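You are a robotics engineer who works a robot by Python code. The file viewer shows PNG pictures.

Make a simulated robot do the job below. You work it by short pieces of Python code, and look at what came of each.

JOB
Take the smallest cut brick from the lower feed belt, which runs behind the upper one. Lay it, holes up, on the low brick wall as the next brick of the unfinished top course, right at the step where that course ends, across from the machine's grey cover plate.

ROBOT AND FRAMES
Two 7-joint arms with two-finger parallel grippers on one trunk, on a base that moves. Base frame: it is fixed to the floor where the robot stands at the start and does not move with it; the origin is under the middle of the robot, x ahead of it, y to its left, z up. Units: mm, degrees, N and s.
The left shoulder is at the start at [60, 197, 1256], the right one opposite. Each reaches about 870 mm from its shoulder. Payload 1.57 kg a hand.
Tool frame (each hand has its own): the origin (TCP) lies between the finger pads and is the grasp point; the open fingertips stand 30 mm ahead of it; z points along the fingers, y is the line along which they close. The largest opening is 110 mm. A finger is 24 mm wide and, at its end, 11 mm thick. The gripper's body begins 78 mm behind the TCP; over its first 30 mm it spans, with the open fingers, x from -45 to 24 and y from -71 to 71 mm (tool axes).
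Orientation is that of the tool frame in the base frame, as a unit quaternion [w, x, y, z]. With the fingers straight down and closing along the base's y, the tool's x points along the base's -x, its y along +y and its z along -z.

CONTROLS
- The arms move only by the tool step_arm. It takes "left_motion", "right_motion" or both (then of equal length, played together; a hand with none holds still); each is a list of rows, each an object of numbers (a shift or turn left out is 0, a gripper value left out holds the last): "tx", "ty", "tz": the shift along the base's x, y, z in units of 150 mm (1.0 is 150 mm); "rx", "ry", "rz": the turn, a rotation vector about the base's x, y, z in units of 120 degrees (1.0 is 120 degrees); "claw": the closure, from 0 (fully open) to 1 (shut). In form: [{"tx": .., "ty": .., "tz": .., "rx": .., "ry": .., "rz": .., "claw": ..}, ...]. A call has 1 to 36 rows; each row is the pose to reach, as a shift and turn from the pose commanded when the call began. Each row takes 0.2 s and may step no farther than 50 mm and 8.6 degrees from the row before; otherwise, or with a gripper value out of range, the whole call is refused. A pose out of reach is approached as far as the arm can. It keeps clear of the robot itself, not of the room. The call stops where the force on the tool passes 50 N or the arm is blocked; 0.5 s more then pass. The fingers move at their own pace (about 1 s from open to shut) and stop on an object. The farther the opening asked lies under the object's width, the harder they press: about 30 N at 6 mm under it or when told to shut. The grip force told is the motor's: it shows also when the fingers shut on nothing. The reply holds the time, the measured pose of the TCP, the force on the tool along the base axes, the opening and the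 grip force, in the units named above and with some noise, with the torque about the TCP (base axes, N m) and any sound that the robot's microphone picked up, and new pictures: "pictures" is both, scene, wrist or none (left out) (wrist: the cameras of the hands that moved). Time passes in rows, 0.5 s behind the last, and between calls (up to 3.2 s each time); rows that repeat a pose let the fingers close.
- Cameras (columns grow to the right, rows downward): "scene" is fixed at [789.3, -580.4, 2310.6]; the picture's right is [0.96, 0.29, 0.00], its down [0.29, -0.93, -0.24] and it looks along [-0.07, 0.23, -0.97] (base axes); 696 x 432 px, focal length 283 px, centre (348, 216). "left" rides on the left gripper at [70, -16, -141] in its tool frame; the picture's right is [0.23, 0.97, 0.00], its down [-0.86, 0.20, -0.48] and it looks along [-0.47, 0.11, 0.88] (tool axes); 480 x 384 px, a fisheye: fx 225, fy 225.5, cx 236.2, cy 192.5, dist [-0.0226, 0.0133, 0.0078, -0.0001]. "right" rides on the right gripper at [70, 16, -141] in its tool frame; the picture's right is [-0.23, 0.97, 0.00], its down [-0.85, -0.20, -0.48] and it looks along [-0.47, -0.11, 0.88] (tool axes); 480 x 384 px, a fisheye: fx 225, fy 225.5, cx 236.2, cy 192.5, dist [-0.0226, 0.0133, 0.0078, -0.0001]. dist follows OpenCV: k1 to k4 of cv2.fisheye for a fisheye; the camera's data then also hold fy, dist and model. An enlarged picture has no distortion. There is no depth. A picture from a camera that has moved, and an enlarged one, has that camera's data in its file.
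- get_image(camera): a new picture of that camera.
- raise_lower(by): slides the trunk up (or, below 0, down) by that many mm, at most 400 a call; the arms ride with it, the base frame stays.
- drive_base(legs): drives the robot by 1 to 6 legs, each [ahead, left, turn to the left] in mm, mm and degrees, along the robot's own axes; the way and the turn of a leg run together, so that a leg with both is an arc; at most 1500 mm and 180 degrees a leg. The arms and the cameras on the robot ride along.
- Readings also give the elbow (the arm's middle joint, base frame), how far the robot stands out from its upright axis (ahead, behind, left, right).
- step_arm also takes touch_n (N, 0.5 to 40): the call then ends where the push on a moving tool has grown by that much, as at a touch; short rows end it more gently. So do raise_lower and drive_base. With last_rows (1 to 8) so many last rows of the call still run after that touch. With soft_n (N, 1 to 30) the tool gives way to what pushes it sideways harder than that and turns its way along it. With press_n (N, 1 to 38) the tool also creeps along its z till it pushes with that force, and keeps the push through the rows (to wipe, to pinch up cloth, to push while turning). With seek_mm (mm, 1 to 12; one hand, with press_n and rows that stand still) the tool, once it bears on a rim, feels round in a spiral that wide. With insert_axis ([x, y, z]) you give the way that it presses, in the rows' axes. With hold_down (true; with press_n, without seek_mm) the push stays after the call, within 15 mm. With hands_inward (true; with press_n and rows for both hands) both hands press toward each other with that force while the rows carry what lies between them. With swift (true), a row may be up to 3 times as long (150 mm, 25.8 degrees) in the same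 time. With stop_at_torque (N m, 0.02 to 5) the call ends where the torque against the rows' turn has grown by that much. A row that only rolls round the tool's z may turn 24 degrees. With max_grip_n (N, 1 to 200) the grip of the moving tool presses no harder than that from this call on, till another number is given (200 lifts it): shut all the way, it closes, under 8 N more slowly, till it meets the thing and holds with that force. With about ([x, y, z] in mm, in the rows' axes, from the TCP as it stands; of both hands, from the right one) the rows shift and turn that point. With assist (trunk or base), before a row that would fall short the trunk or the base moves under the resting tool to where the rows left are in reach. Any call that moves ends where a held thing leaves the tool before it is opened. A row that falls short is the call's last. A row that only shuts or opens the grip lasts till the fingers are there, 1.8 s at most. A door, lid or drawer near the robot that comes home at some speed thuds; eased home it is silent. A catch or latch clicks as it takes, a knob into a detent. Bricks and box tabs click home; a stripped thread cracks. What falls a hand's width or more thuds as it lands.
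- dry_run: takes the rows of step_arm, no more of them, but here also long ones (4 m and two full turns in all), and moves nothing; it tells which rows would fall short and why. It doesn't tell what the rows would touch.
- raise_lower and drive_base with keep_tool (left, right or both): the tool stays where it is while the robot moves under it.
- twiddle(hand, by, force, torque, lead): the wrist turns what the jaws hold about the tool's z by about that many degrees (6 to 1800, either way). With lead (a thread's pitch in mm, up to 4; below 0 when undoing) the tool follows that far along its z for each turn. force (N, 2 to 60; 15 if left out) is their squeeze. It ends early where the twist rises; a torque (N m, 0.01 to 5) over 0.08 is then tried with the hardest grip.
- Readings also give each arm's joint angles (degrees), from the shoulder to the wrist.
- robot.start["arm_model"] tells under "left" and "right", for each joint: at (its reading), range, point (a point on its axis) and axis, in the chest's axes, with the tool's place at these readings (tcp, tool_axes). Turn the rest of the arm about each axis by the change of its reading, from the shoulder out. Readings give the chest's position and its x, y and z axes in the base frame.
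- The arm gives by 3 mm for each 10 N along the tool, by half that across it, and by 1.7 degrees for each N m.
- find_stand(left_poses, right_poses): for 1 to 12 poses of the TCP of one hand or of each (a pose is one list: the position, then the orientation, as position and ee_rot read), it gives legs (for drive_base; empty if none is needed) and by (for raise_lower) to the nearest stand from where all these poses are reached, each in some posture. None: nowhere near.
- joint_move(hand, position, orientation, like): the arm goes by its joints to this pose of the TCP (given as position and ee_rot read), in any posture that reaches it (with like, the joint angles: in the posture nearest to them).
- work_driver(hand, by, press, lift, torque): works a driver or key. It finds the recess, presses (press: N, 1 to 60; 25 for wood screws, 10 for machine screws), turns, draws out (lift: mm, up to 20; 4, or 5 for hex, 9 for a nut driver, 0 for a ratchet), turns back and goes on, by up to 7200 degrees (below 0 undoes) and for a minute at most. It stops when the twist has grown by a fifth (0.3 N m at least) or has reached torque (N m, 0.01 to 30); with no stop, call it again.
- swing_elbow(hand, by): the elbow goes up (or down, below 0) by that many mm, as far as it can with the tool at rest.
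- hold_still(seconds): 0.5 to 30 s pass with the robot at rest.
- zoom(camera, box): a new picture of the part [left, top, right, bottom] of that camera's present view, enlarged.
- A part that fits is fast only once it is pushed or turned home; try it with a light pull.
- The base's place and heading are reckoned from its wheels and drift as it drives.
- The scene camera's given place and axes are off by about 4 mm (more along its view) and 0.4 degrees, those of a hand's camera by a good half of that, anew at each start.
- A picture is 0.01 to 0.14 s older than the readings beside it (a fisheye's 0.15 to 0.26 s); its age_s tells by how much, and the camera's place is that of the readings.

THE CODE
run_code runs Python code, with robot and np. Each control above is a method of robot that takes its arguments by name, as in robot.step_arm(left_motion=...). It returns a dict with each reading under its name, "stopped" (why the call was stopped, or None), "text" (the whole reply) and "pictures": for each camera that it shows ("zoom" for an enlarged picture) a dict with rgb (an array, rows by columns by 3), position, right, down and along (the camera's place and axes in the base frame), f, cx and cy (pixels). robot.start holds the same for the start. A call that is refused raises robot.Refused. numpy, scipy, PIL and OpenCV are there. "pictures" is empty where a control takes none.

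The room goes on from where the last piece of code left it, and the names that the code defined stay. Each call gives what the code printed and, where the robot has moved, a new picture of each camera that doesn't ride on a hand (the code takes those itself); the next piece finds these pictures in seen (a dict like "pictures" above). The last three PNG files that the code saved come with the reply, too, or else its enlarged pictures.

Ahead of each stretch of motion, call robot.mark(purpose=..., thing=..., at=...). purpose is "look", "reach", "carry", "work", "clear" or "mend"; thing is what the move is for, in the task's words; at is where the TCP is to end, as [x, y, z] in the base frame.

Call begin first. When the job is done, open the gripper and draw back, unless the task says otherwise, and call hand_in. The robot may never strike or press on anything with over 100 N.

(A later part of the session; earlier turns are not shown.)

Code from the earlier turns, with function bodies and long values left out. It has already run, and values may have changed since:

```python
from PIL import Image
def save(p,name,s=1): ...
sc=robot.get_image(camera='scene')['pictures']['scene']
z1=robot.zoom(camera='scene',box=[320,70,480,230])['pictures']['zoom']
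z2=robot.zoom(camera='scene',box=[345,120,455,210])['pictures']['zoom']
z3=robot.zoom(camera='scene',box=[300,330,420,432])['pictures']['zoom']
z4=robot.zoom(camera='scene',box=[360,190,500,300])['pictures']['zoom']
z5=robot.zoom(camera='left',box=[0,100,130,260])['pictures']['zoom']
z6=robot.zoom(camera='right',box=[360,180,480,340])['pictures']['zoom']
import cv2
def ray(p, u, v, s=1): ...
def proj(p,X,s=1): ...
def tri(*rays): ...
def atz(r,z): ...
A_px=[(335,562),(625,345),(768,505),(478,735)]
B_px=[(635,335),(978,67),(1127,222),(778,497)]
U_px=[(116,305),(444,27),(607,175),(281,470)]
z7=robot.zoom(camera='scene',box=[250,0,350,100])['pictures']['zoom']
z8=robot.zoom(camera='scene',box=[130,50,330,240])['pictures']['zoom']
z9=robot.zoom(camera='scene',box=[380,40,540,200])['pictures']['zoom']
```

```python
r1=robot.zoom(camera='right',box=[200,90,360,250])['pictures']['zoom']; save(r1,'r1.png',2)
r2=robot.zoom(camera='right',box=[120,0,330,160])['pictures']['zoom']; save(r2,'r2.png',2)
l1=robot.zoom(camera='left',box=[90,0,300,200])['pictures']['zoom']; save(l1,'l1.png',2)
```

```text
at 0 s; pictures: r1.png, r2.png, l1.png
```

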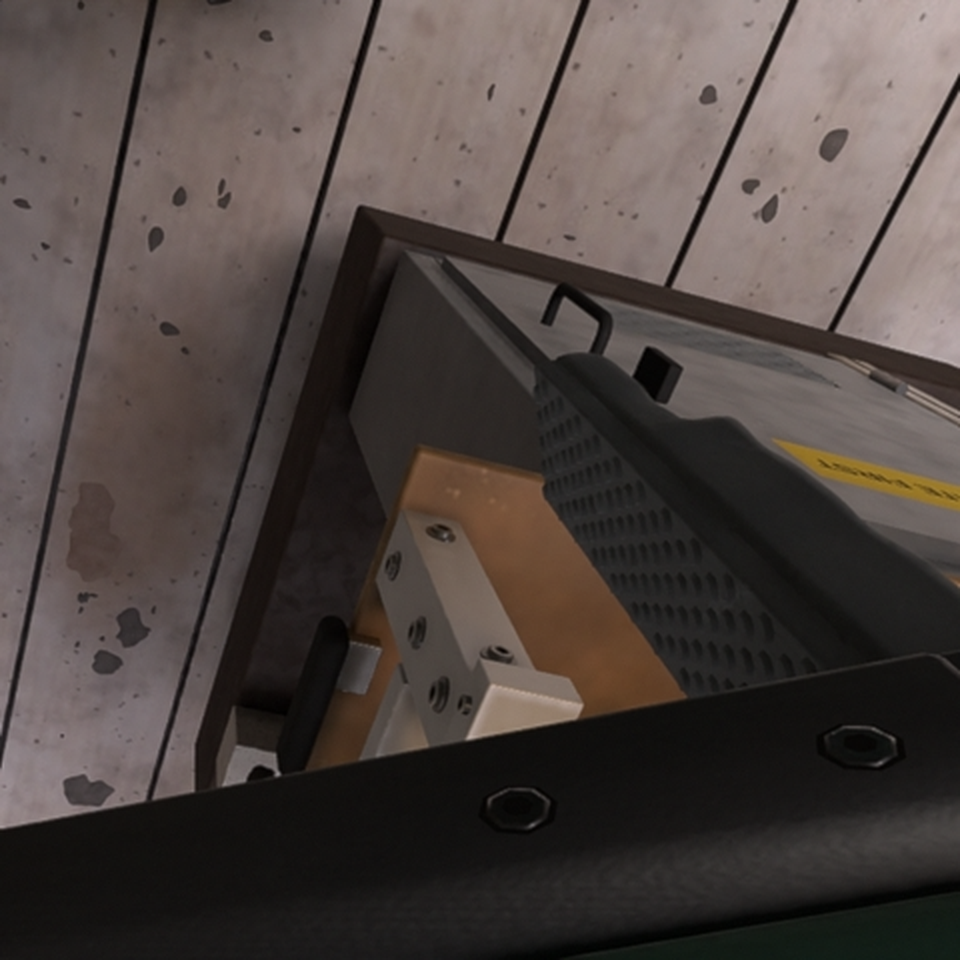

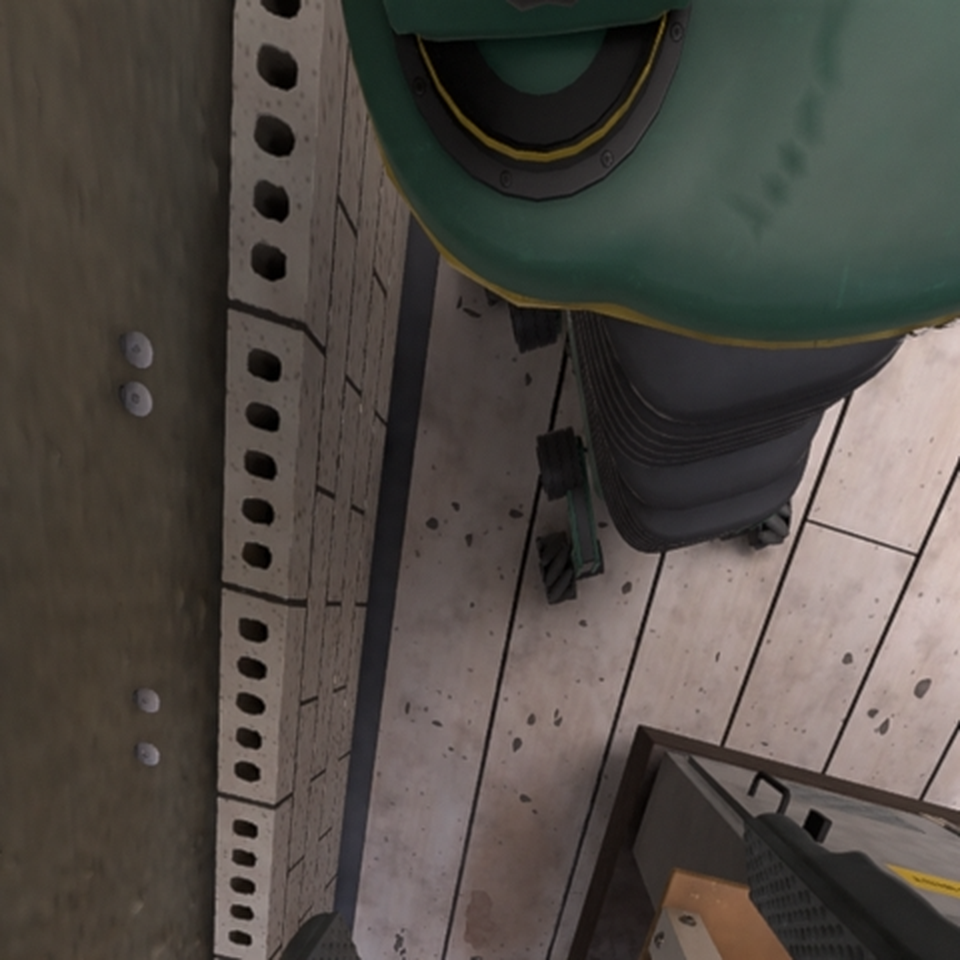

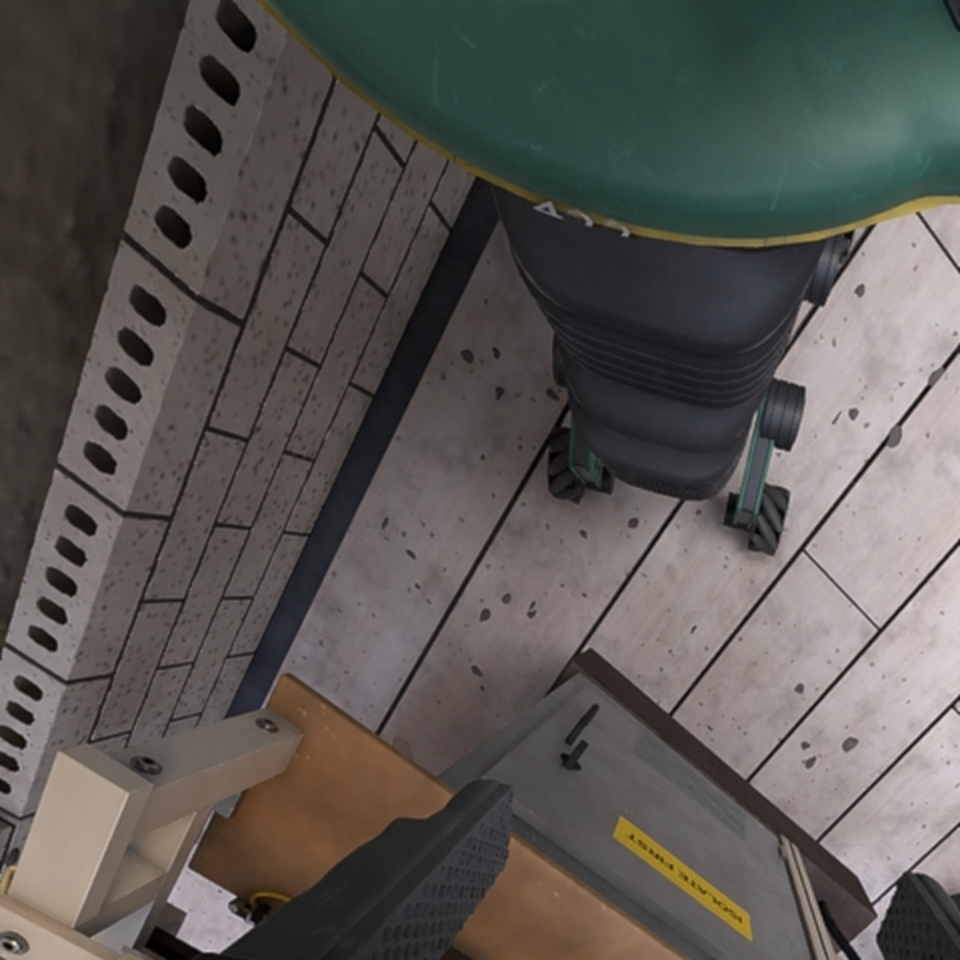

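```python
def projN(p,X):
    d=X-np.array(p['position']); x,y,z=d@p['right'],d@p['down'],d@p['along']
    if p.get('model')=='fisheye':
        r=np.hypot(x,y)+1e-9; t=np.arctan2(r,z); k=p['dist']; td=t*(1+k[0]*t**2+k[1]*t**4+k[2]*t**6+k[3]*t**8)
        return p['cx']+p['f']*td*x/r, p['cy']+p['fy']*td*y/r
    z=np.where(z>1,z,1e-6)
    return p['cx']+p['f']*x/z, p['cy']+p.get('fy',p['f'])*y/z
def ortho(p,z,x0,x1,y0,y1,res,grid=100):
    xs=np.arange(x0,x1,res); ys=np.arange(y1,y0,-res)
    XX,YY=np.meshgrid(xs,ys); X=np.stack([XX,YY,np.full_like(XX,z,dtype=float)],-1).astype(float)
    u,v=projN(p,X)
    im=cv2.remap(p['rgb'],u.astype(np.float32),v.astype(np.float32),cv2.INTER_CUBIC)
    im=np.ascontiguousarray(im)
    if grid:
        for gx in np.arange(np.ceil(x0/grid)*grid,x1,grid):
            for gy in np.arange(np.ceil(y0/grid)*grid,y1,grid):
                cv2.drawMarker(im,(int((gx-x0)/res),int((y1-gy)/res)),(0,255,0),cv2.MARKER_CROSS,7)
            cv2.putText(im,str(int(gx)),(int((gx-x0)/res)-12,12),0,0.35,(255,255,0))
        for gy in np.arange(np.ceil(y0/grid)*grid,y1,grid):
            cv2.putText(im,str(int(gy)),(0,int((y1-gy)/res)+4),0,0.35,(255,255,0))
    return im
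zs=robot.zoom(camera='scene',box=[180,140,500,400])['pictures']['zoom']
for n,p in (('o_s',zs),('o_r',r2),('o_l',l1)):
    Image.fromarray(ortho(p,0,-300,1500,-1100,300,1.5)).save(n+'.png')
```

```text
at 0 s; pictures: o_s.png, o_r.png, o_l.png
```

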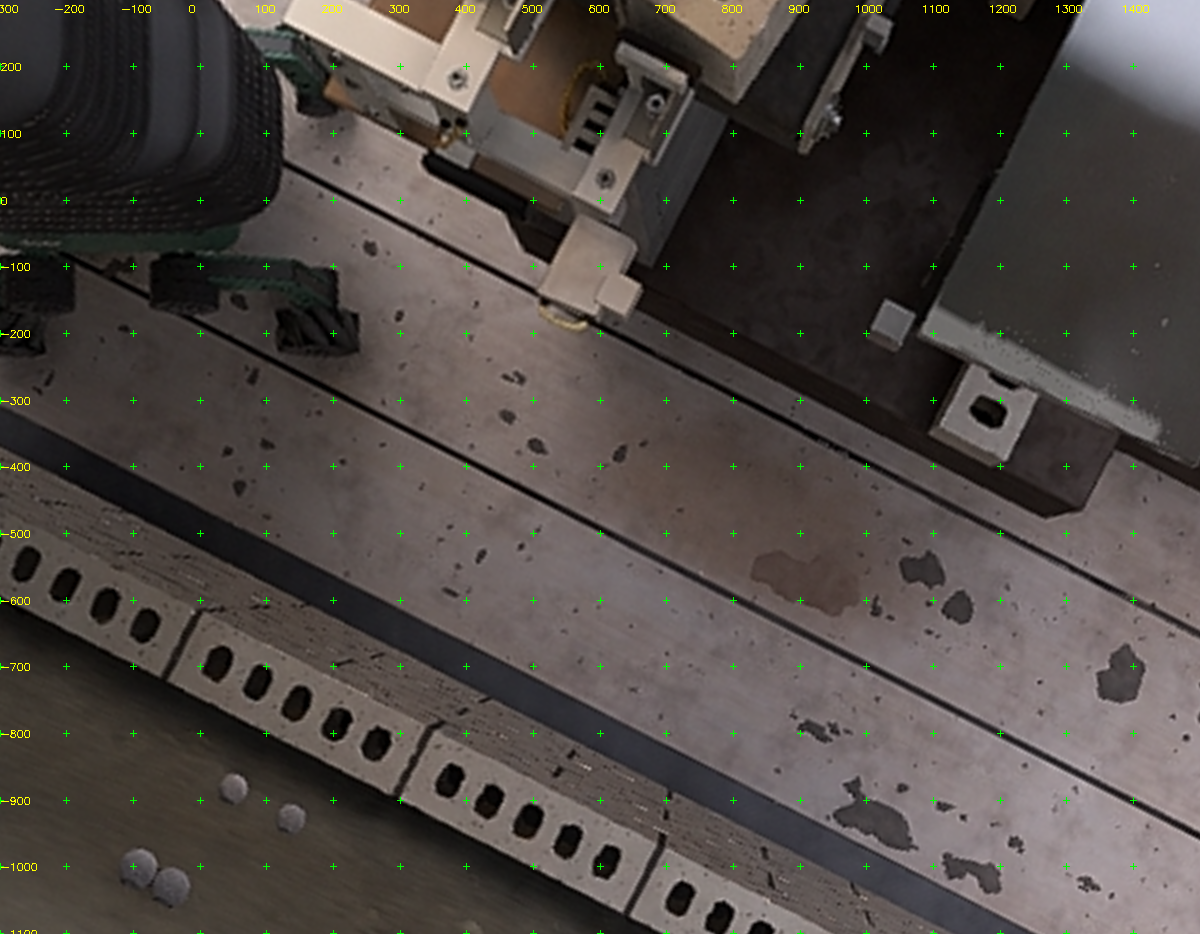

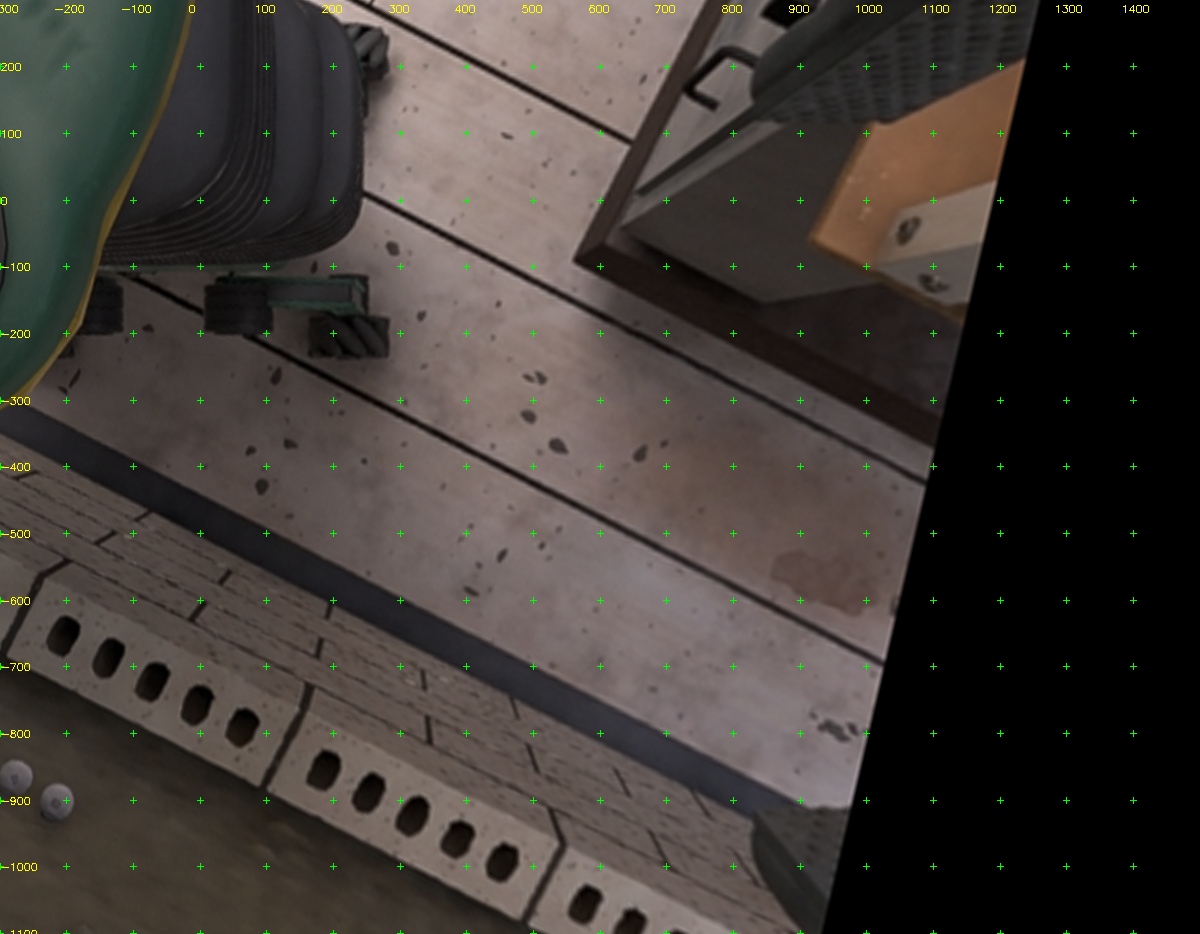

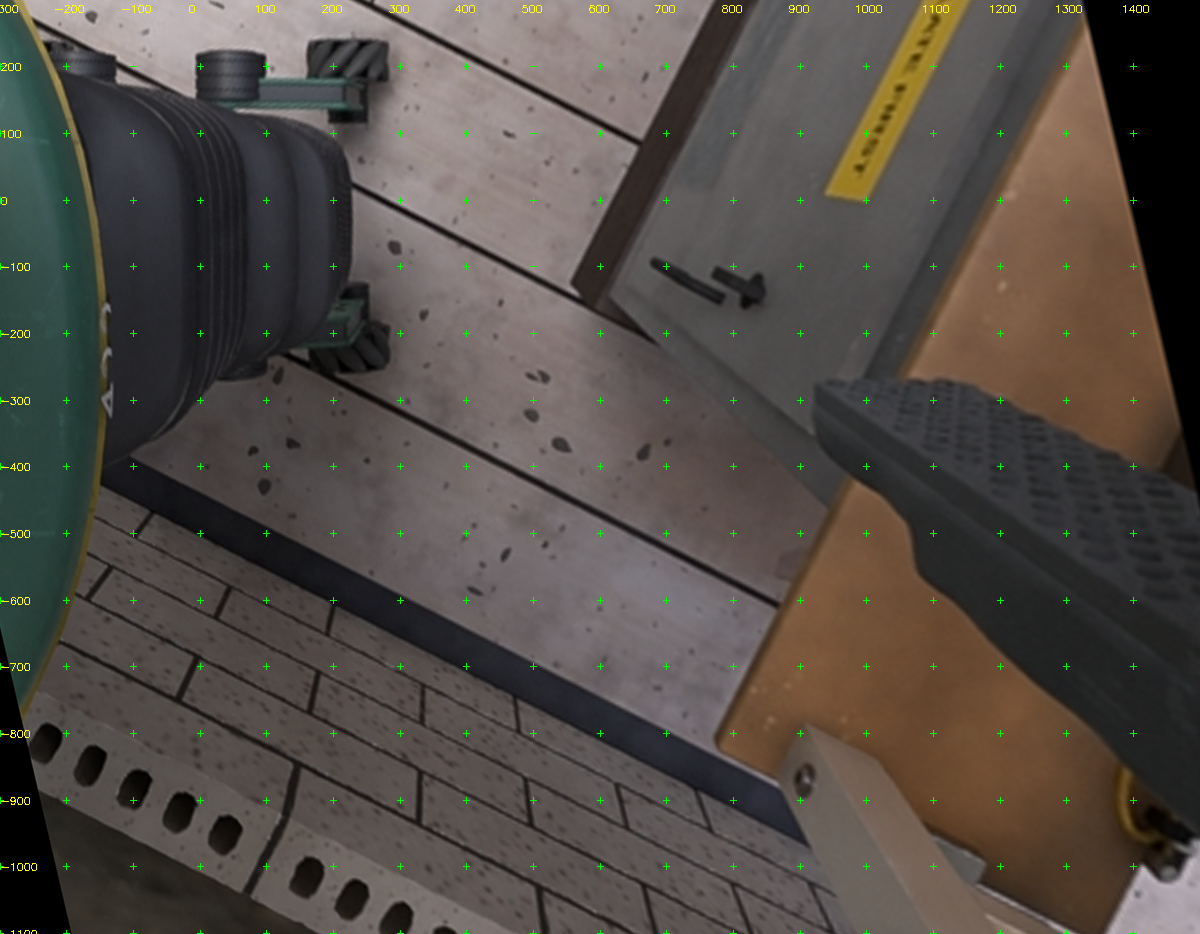

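```python
from scipy.optimize import least_squares
from scipy.spatial.transform import Rotation as R
def o2w(u,v): return np.array([-300+1.5*u,300-1.5*v,0.])
def darkc(p,uv,rad):
    g=cv2.cvtColor(p['rgb'],cv2.COLOR_RGB2GRAY).astype(float)
    u,v=uv
    for i in range(3):
        x0,y0=int(round(u)),int(round(v)); w=g[y0-rad:y0+rad+1,x0-rad:x0+rad+1]
        hi=np.percentile(w,80); lo=w.min(); m=np.clip((hi+lo)/2+0.15*(hi-lo)-w,0,None)
        yy,xx=np.mgrid[-rad:rad+1,-rad:rad+1]; u=x0+(m*xx).sum()/m.sum(); v=y0+(m*yy).sum()/m.sum()
    return np.array([u,v])
fl=[((370,247),(392,247),(394,247)),((399,316),(421,316),(423,315)),((508,416),(528,416),(531,415)),((537,446),(558,445),(561,444)),((620,454),(640,454),(643,452)),((227,451),(250,451),(253,451)),((240,487),(262,486),(264,486)),((267,444),(290,443),(293,443)),((481,556),(502,555),(505,554))]
def h(q): return (np.array(q)+0.5)/2-0.5
pts=[] # (floor?, [(cam,pic,uv)])
for a,b,c in fl:
    pts.append((True,[('s',zs,darkc(zs,proj(zs,o2w(*a)),4)),('r',r2,darkc(r2,proj(r2,o2w(*b)),5)),('l',l1,darkc(l1,proj(l1,o2w(*c)),5))]))
for a,b in [((697,412),(511,465)),((604,527),(446,431)),((582,450),(517,402)),((375,28),(626,293)),((281,127),(560,254)),((580,350),(552,400)),((369,122),(585,297)),((755,585),(467,490)),((848,577),(497,524)),((275,311),(409,279))]:
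    pts.append((False,[('s',z3,h(a)),('l',z5,h(b))]))
pts.append((False,[('s',z1,h((316,623))),('l',z5,h((568,571)))]))
pts.append((False,[('s',z1,h((213,502))),('l',z5,h((693,410))),('r',r1,h((582,707)))]))
pts.append((False,[('s',z1,h((180,531))),('l',z5,h((619,365))),('r',r1,h((490,686)))]))
pts.append((False,[('l',z5,h((712,380))),('r',r1,h((497,654)))]))
pts.append((False,[('l',z5,h((841,338))),('r',r1,h((440,533)))]))
def corr(p,c):
    # c: rotvec (deg) in camera axes, shift in camera axes
    M=np.stack([p['right'],p['down'],p['along']],1); U,_,Vt=np.linalg.svd(M); M=U@Vt
    M2=M@R.from_rotvec(np.radians(c[:3])).as_matrix()
    q=dict(p); q['right'],q['down'],q['along']=M2.T; q['position']=np.array(p['position'])+M@c[3:6]
    return q
def bundle(pts,cams,sig):
    X0=[tri(*[ray(p,*uv) for _,p,uv in ob])[0] for f,ob in pts]
    n=len(cams)
    def res(x):
        C={k:x[6*i:6*i+6] for i,k in enumerate(cams)}; X=x[6*n:].reshape(-1,3); out=[]
        for k in cams: out+=list(C[k]/np.array(sig[k]))
        for (f,ob),P in zip(pts,X):
            if f: out.append(P[2]/2)
            for k,p,uv in ob: out+=list((proj(corr(p,C[k]),P)-uv)/0.7)
        return np.array(out)
    s=least_squares(res,np.r_[np.zeros(6*n),np.ravel(X0)],loss='soft_l1',x_scale='jac')
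    return {k:s.x[6*i:6*i+6] for i,k in enumerate(cams)},s.x[6*n:].reshape(-1,3),s
sig={'s':[.4]*3+[4,4,8],'l':[.25]*3+[2.5]*3,'r':[.25]*3+[2.5]*3}
C,X,s=bundle(pts,['s','l','r'],sig)
for k in C: print(k,np.round(C[k],2).tolist())
print(X); print(np.abs(s.fun).max(),np.sqrt((s.fun**2).mean()))
# check with finger tips
for nm,pp,pos in (('L',z7,robot.start['left_position']),('R',z8,robot.start['right_position'])):
    for dy in (-60,60):
        P=np.array(pos)+[0,dy,-30]; print(nm,dy,proj(pp,P,2),proj(corr(pp,C['s']),P,2))
```

```text
s [-0.18, 0.71, -0.04, 1.58, -1.22, -2.49]
l [0.06, -0.01, 0.15, 0.3, -1.66, -0.22]
r [0.07, 0.07, 0.06, -0.31, 0.96, 0.47]
[[  287.6   -69.8     0. ]
 [  330.2  -170.9    -0. ]
 [  492.1  -321.4    -0. ]
 [  535.6  -366.      0. ]
 [  660.2  -377.8    -0. ]
 [   74.2  -373.2     0. ]
 [   91.2  -426.6     0.1]
 [  132.9  -362.7     0. ]
 [  451.8  -530.3    -0. ]
 [ 1018.2 -1027.9   599.6]
 [  980.4 -1109.3   597.3]
 [  963.5 -1100.5   494.6]
 [  743.8  -886.    493.5]
 [  701.8  -966.1   495.7]
 [  944.1 -1040.9   497.1]
 [  759.6  -945.    497. ]
 [ 1082.2 -1113.5   596.4]
 [ 1139.3 -1093.7   590.3]
 [  739.6 -1042.    629.6]
 [  626.9  -241.8  1292. ]
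 [  524.9  -170.4  1279.6]
 [  509.3  -200.   1279.8]
 [  523.1  -189.7  1239.6]
 [  523.6  -189.3  1125.4]]
1.8173373092899479 0.3334688470717723
L -60 [750.5 708.4] [716.8 702.3]
L 60 [842.3 479.5] [808.9 473.3]
R -60 [777.3 554.9] [758.3 551.8]
R 60 [837.3 412.5] [818.6 409.1]
at 0 s; pictures: none, as the robot has not moved
```

```python
TH=np.radians(-27.4); es=np.array([np.cos(TH),np.sin(TH),0]); et=np.array([-np.sin(TH),np.cos(TH),0]); ez=np.array([0,0,1.])
def st(P): P=np.array(P,float); return np.stack([P@es,P@et,P@ez],-1)
def W(s,t,z): return s*es+t*et+z*ez
S=lambda p:corr(p,C['s']); Lc=lambda p:corr(p,C['l']); Rc=lambda p:corr(p,C['r'])
print(st(X[9:]))
def T(name,*rs):
    P,e=tri(*rs); print(name,P,'st',st(P),e); return P
T('plate corner',ray(Rc(r1),419,446,2),ray(Lc(l1),284,674,2),ray(S(z1),193,600,2))
T('rod a',ray(Rc(r1),333,628,2),ray(S(z1),270,689,2))
T('rod b',ray(Rc(r1),291,760,2),ray(S(z1),334,750,2))
T('base corner top',ray(Rc(r1),383,232,2),ray(Lc(l1),572,662,2))
T('handle',ray(Rc(r1),607,318,2),ray(Lc(l1),570,740,2))
for z in (1100,1150,1200,1250,1300):
    print(z,[st(atz(ray(S(z1),*q,2),z)) for q in [(327,832),(383,777),(430,815),(421,749)]],st(atz(ray(S(z4),30,340,2),z)))
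for z in (200,400,600,800,1000,1200):
    print('cover',z,[st(atz(ray(S(z4),*q,2),z)) for q in [(425,485),(778,793),(1307,106)]])
za=robot.zoom(camera='scene',box=[295,160,385,240])['pictures']['zoom']; save(za,'za.png',2)
zb=robot.zoom(camera='left',box=[35,150,115,280])['pictures']['zoom']; save(zb,'zb.png',2)
zc=robot.zoom(camera='scene',box=[0,0,240,150])['pictures']['zoom']; save(zc,'zc.png',2)
```

```text
[[1377.  -444.   599.6]
 [1380.9 -533.6  597.3]
 [1361.9 -533.6  494.6]
 [1068.1 -444.3  493.5]
 [1067.7 -534.8  495.7]
 [1317.2 -489.7  497.1]
 [1109.3 -489.4  497. ]
 [1473.2 -490.5  596.4]
 [1514.8 -446.6  590.3]
 [1136.1 -584.7  629.6]
 [ 667.8   73.8 1292. ]
 [ 544.4   90.3 1279.6]
 [ 544.2   56.8 1279.8]
 [ 551.7   72.3 1239.6]
 [ 552.    72.9 1125.4]]
plate corner [ 490.6 -189.3 1098.2] st [ 522.7   57.7 1098.2] [0.9, 0.7, 0.5]
rod a [ 577.  -245.1 1098.2] st [ 625.    47.9 1098.2] [0.9, 0.9]
rod b [ 645.1 -281.5 1108.5] st [ 702.3   47.  1108.5] [0.4, 0.4]
base corner top [ 537.8 -103.2  346.3] st [525.  155.9 346.3] [3.8, 3.8]
handle [549.5 -16.2 816.9] st [495.3 238.5 816.9] [13.0, 13.0]
1100 [array([ 745.1,   -3.9, 1100. ]), array([ 745.2,   60.7, 1100. ]), array([ 794.9,   64.9, 1100. ]), array([ 750.7,   99.6, 1100. ])] [ 816.3    8.5 1100. ]
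1150 [array([ 754.3,   -9.9, 1150. ]), array([ 754.4,   52. , 1150. ]), array([ 802.,   56., 1150.]), array([ 759.7,   89.3, 1150. ])] [ 822.6    1.9 1150. ]
1200 [array([ 763.6,  -16. , 1200. ]), array([ 763.6,   43.3, 1200. ]), array([ 809.2,   47.1, 1200. ]), array([ 768.7,   79. , 1200. ])] [ 828.9   -4.6 1200. ]
1250 [array([ 772.8,  -22. , 1250. ]), array([ 772.8,   34.6, 1250. ]), array([ 816.3,   38.3, 1250. ]), array([ 777.7,   68.7, 1250. ])] [ 835.2  -11.2 1250. ]
1300 [array([ 782. ,  -28.1, 1300. ]), array([ 782. ,   25.9, 1300. ]), array([ 823.5,   29.4, 1300. ]), array([ 786.6,   58.4, 1300. ])] [ 841.4  -17.7 1300. ]
cover 200 [array([1069.7,  290. ,  200. ]), array([1493.3,  307.8,  200. ]), array([1445.7, 1187.6,  200. ])]
cover 400 [array([1060.1,  248.3,  400. ]), array([1443.6,  264.4,  400. ]), array([1400.5, 1061. ,  400. ])]
cover 600 [array([1050.6,  206.6,  600. ]), array([1394.,  221.,  600.]), array([1355.4,  934.3,  600. ])]
cover 800 [array([1041.,  165.,  800.]), array([1344.3,  177.7,  800. ]), array([1310.2,  807.7,  800. ])]
cover 1000 [array([1031.4,  123.3, 1000. ]), array([1294.7,  134.3, 1000. ]), array([1265.1,  681. , 1000. ])]
cover 1200 [array([1021.9,   81.6, 1200. ]), array([1245. ,   90.9, 1200. ]), array([1219.9,  554.4, 1200. ])]
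at 0 s; pictures: za.png, zb.png, zc.png
```

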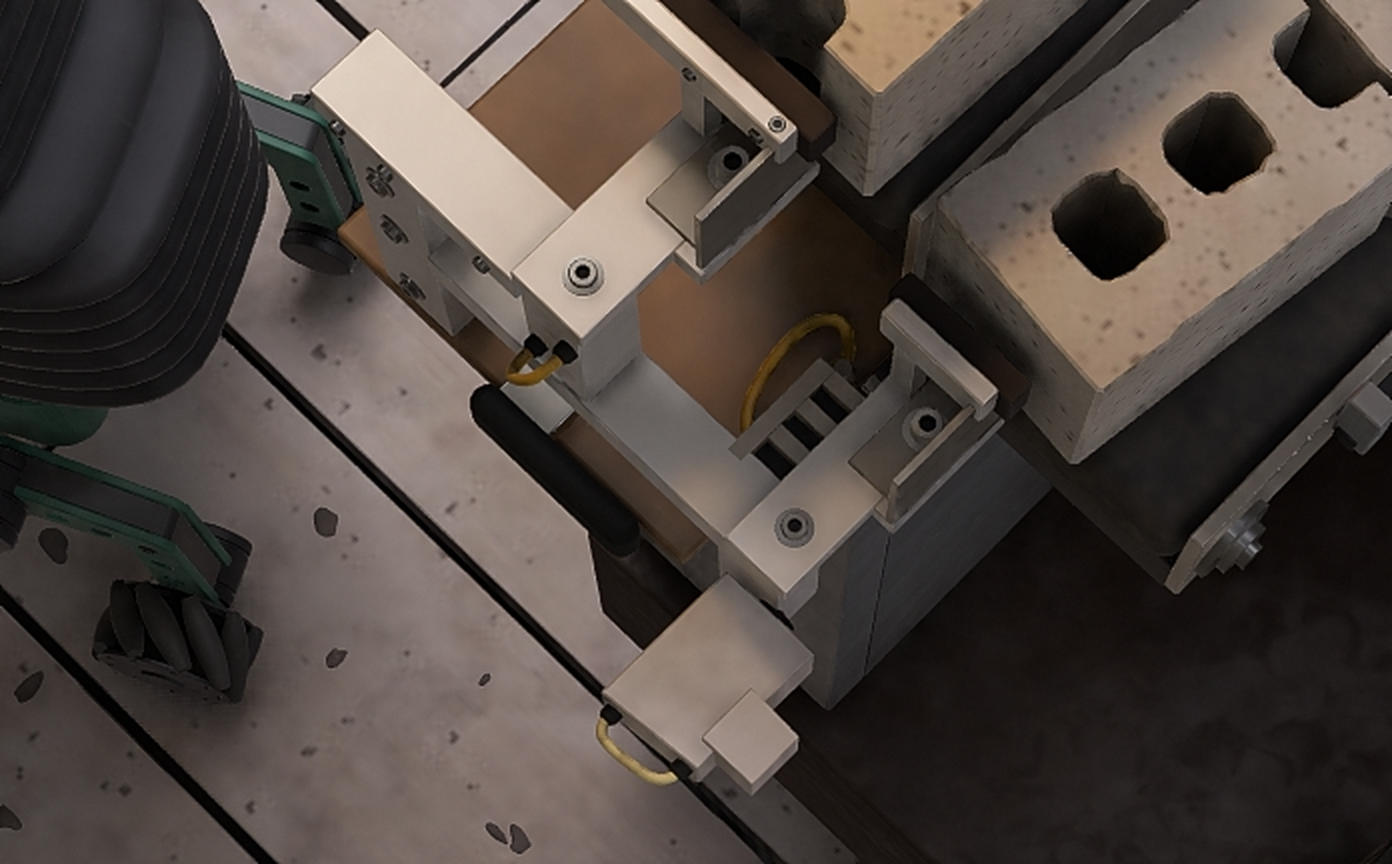

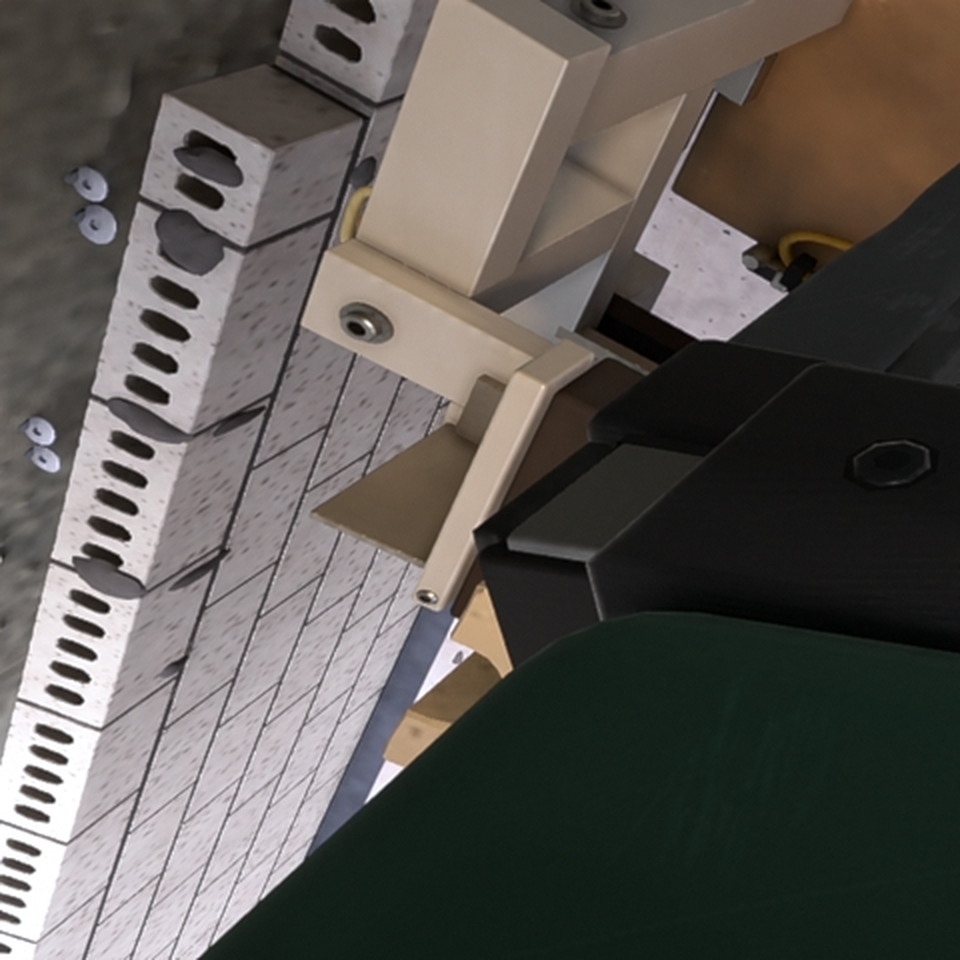

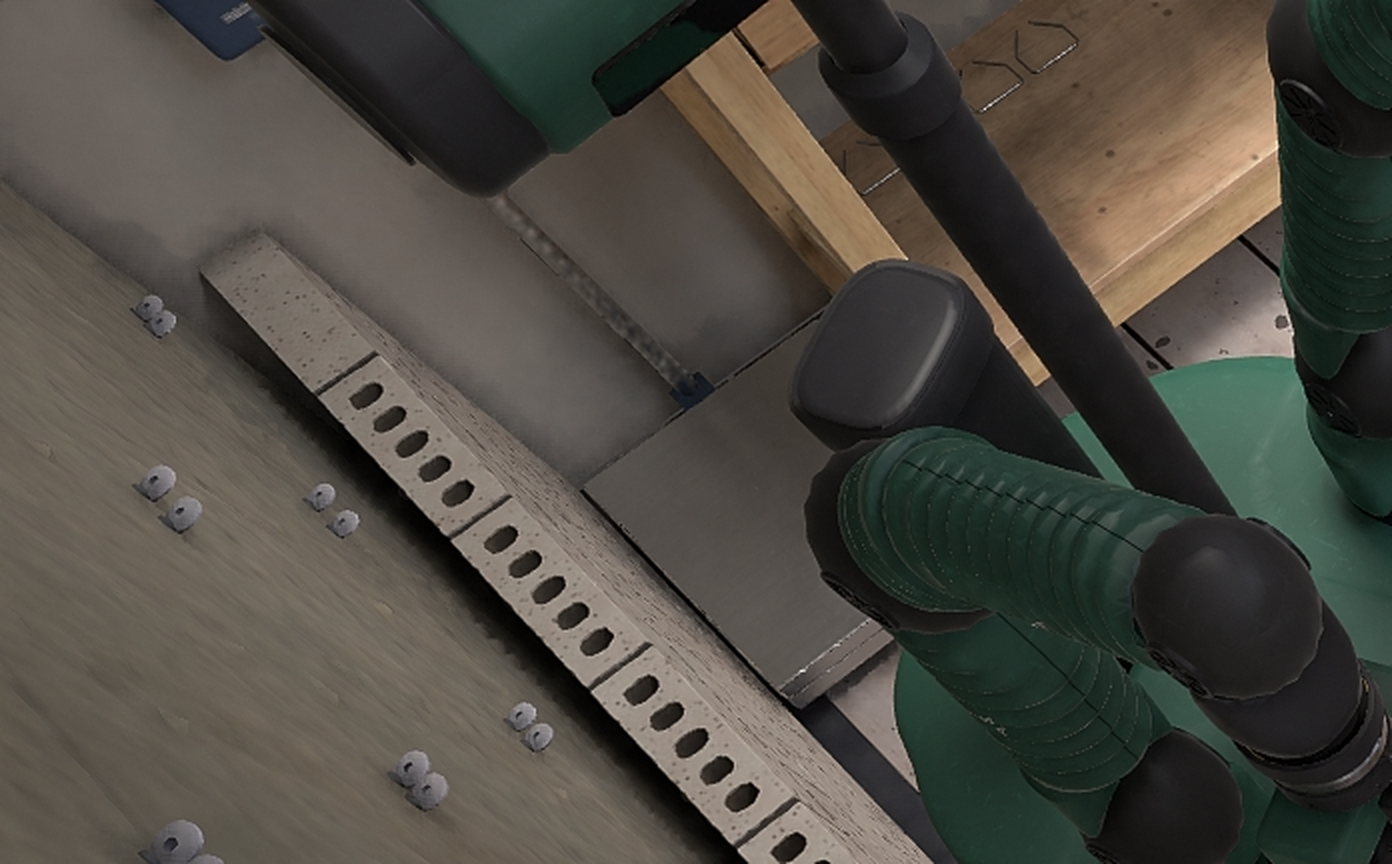

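```python
for z in (1700,1800,1900,2000,2100,2200):
    print('roof',z,[st(atz(ray(S(sc),*q,2),z)) for q in [(655,0),(1000,280),(1391,590),(745,0),(1391,495)]])
im=Image.fromarray(zb['rgb']).resize((960,960)); im=np.array(im)
im2=np.array(Image.fromarray(r1['rgb']).resize((960,960)))
for z in range(400,1400,100):
    for q in [(603,693),(753,793),(727,574)]:
        P=atz(ray(S(za),*q,2),z)
        for I,p in ((im,Lc(zb)),(im2,Rc(r1))):
            u=proj(p,P,2).astype(int); cv2.circle(I,tuple(map(int,u)),3,(255,0,0),-1); cv2.putText(I,str(z),tuple(map(int,u)),0,0.4,(255,255,0))
Image.fromarray(im).save('a.png'); Image.fromarray(im2).save('b.png')
for z in (1270,1280,1290,1300):
    P=np.array([atz(ray(S(z2),*q,2),z) for q in A_px]); print(z,P.mean(0),st(P).round(0).tolist(),[round(float(np.linalg.norm(P[i]-P[(i+1)%4])),1) for i in range(4)])
    top=P[3]; o,d=ray(S(z2),457,797,2); k=(top[:2]-o[:2])@d[:2]/(d[:2]@d[:2]); print('  bottom',o+k*d)
for z in (1350,1365,1380):
    P=np.array([atz(ray(S(z2),*q,2),z) for q in U_px]); print(z,st(P).round(0).tolist())
    top=P[3]; o,d=ray(S(z2),274,557,2); k=(top[:2]-o[:2])@d[:2]/(d[:2]@d[:2]); print('  bottom',o+k*d)
T('stop screw',ray(S(za),777,124,2),ray(Lc(zb),427,597,2))
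Image.fromarray(ortho(S(z2),1290,680,980,-280,20,0.3,50)).save('c.png')
```

```text
roof 1700 [array([ 401.1,  358.9, 1700. ]), array([ 997.1,  353.5, 1700. ]), array([1513.9,  355.7, 1700. ]), array([ 488.2,  446.6, 1700. ]), array([1464.7,  448.9, 1700. ])]
roof 1800 [array([ 493.6,  275.8, 1800. ]), array([ 992.4,  271.3, 1800. ]), array([1425. ,  273.2, 1800. ]), array([ 566.5,  349.3, 1800. ]), array([1383.8,  351.2, 1800. ])]
roof 1900 [array([ 586.2,  192.7, 1900. ]), array([ 987.8,  189.1, 1900. ]), array([1336.1,  190.7, 1900. ]), array([ 644.8,  251.9, 1900. ]), array([1302.9,  253.4, 1900. ])]
roof 2000 [array([ 678.7,  109.7, 2000. ]), array([ 983.1,  107. , 2000. ]), array([1247.1,  108.1, 2000. ]), array([ 723.2,  154.5, 2000. ]), array([1222. ,  155.7, 2000. ])]
roof 2100 [array([ 771.2,   26.6, 2100. ]), array([ 978.5,   24.8, 2100. ]), array([1158.2,   25.6, 2100. ]), array([ 801.5,   57.2, 2100. ]), array([1141.1,   58. , 2100. ])]
roof 2200 [array([ 863.7,  -56.4, 2200. ]), array([ 973.8,  -57.4, 2200. ]), array([1069.3,  -57. , 2200. ]), array([ 879.8,  -40.2, 2200. ]), array([1060.2,  -39.8, 2200. ])]
1270 [ 819.8 -131.6 1270. ] [[733.0, 189.0, 1270.0], [753.0, 344.0, 1270.0], [843.0, 333.0, 1270.0], [825.0, 176.0, 1270.0]] [156.3, 90.9, 157.7, 93.2]
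  bottom [ 814.4 -223.6 1182.6]
1280 [ 819.6 -135.9 1280. ] [[735.0, 186.0, 1280.0], [755.0, 339.0, 1280.0], [844.0, 328.0, 1280.0], [827.0, 173.0, 1280.0]] [154.8, 90.0, 156.2, 92.3]
  bottom [ 814.2 -227.1 1193.4]
1290 [ 819.3 -140.2 1290. ] [[738.0, 183.0, 1290.0], [757.0, 335.0, 1290.0], [845.0, 323.0, 1290.0], [828.0, 170.0, 1290.0]] [153.3, 89.1, 154.7, 91.4]
  bottom [ 813.9 -230.5 1204.3]
1300 [ 819.  -144.5 1300. ] [[740.0, 179.0, 1300.0], [759.0, 330.0, 1300.0], [846.0, 319.0, 1300.0], [829.0, 167.0, 1300.0]] [151.9, 88.3, 153.1, 90.5]
  bottom [ 813.7 -233.9 1215.1]
1350 [[618.0, 180.0, 1350.0], [626.0, 357.0, 1350.0], [715.0, 355.0, 1350.0], [711.0, 176.0, 1350.0]]
  bottom [ 712.6 -171.  1260.3]
1365 [[623.0, 175.0, 1365.0], [631.0, 349.0, 1365.0], [719.0, 347.0, 1365.0], [715.0, 170.0, 1365.0]]
  bottom [ 713.8 -177.4 1276.7]
1380 [[629.0, 170.0, 1380.0], [636.0, 341.0, 1380.0], [723.0, 339.0, 1380.0], [719.0, 165.0, 1380.0]]
  bottom [ 715.  -183.8 1293.1]
stop screw [ 682.3 -189.6 1347.8] st [ 693.   145.7 1347.8] [0.4, 0.4]
at 0 s; pictures: a.png, b.png, c.png
```

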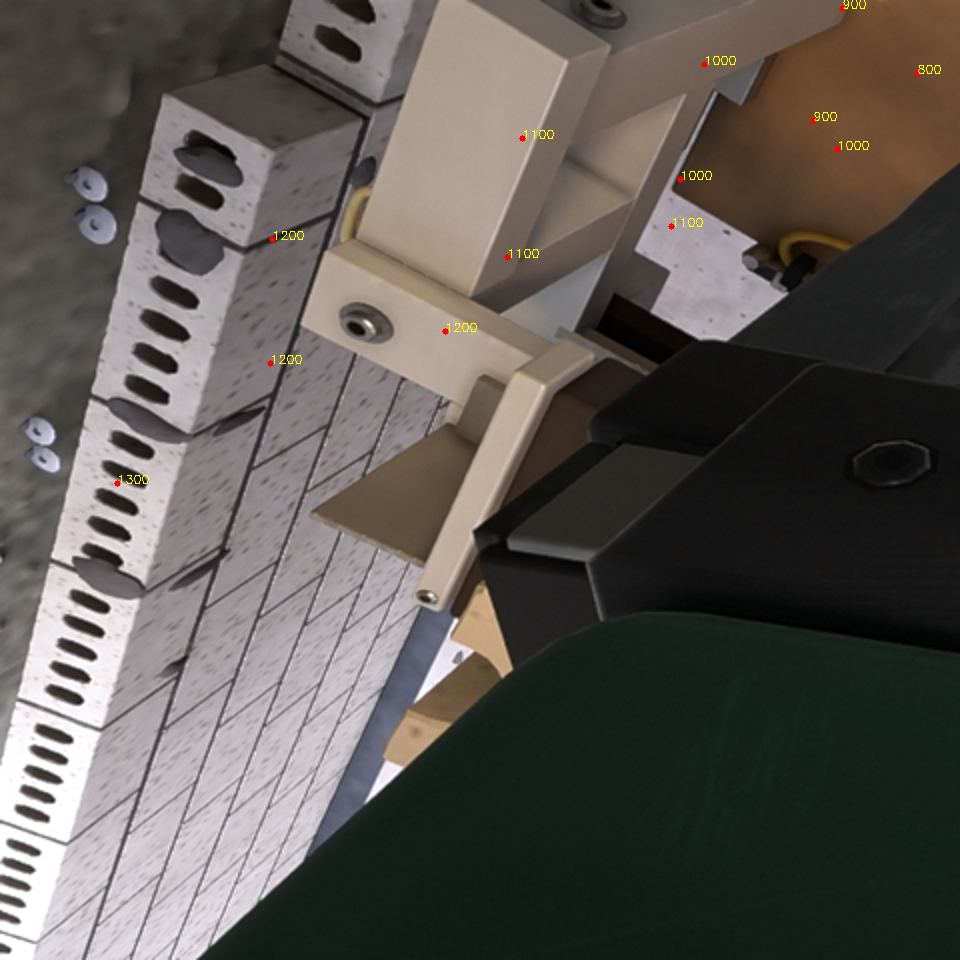

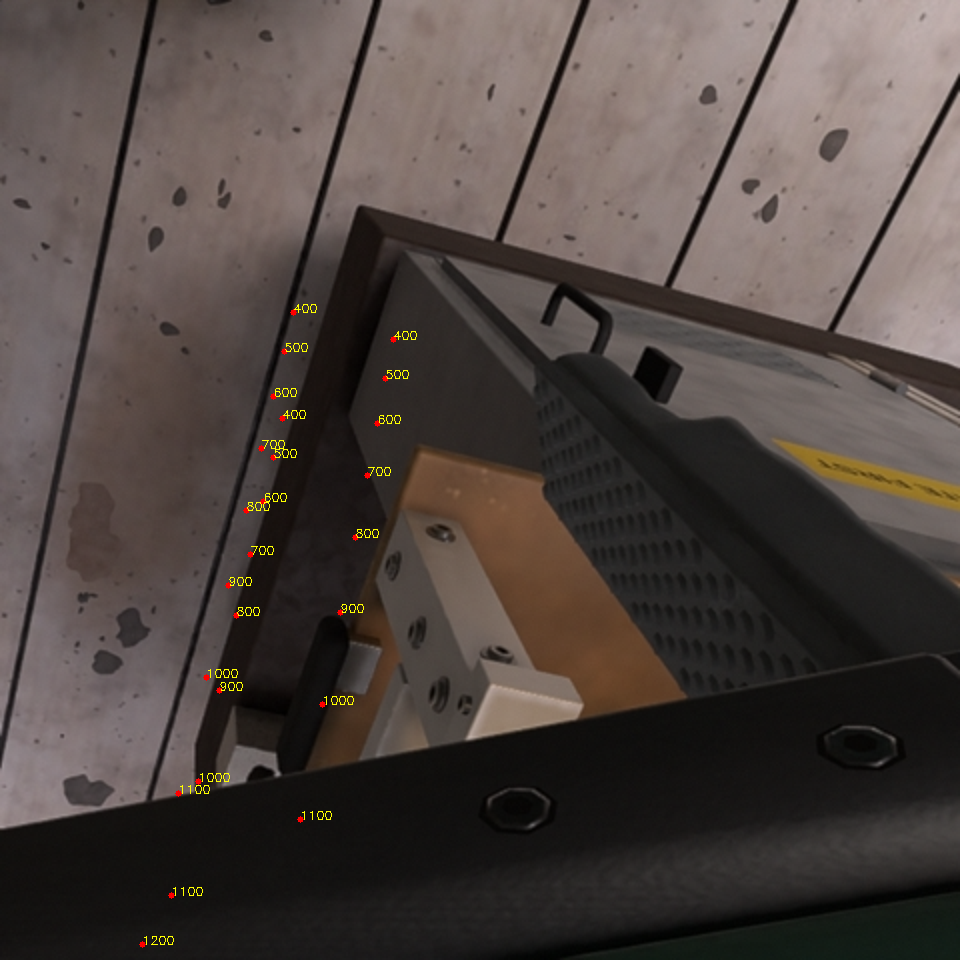

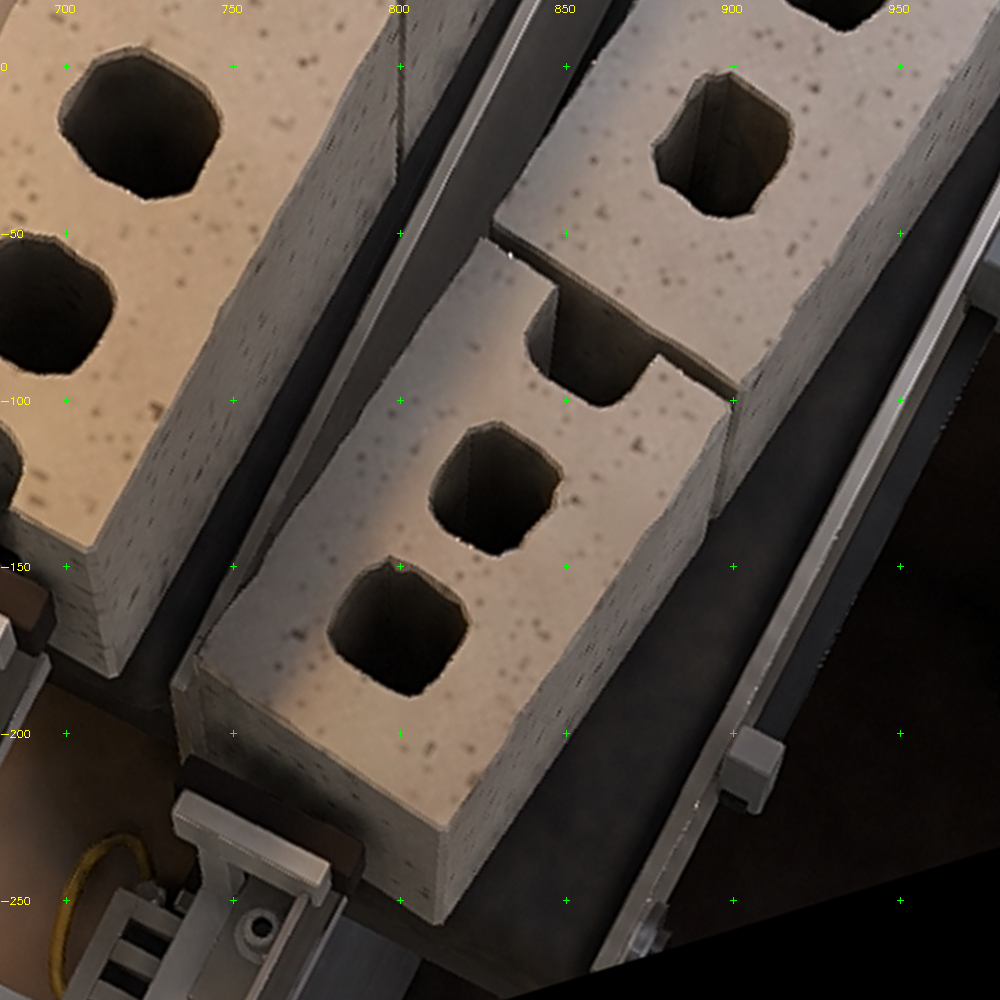

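```python
zg=robot.zoom(camera='scene',box=[345,140,425,212])['pictures']['zoom']
Image.fromarray(zg['rgb'][40:400,170:530]).resize((1080,1080),Image.LANCZOS).save('a.png')
zd=robot.zoom(camera='right',box=[330,260,460,384])['pictures']['zoom']; save(zd,'b.png',2)
ze=robot.zoom(camera='left',box=[330,260,460,384])['pictures']['zoom']; save(ze,'c.png',2)
print('post base',st(atz(ray(S(z9),360,315,2),1098)))
print('cabinet',st(atz(ray(Rc(r1),403,250,2),346)),st(atz(ray(Rc(r1),348,413,2),346)))
T('cab far corner',ray(Rc(r1),348,413,2),ray(S(za),828,710,2))
T('base corner low',ray(Rc(r1),360,206,2),ray(Lc(l1),591,648,2))
T('offcut',ray(Rc(r1),235,745,2),ray(S(z4),420,625,2))
```

```text
post base [ 527.2  672.7 1098. ]
cabinet [533.7 181.5 346. ] [720.6 179.6 346. ]
cab far corner [ 721.8 -171.6  348.7] st [719.8 179.8 348.7] [0.7, 0.7]
base corner low [ 534.9 -101.5  145.3] st [521.6 156.  145.3] [1.0, 1.0]
offcut [1075.3 -386.8  444.8] st [1132.7  151.5  444.8] [1.5, 1.5]
at 0 s; pictures: a.png, b.png, c.png
```

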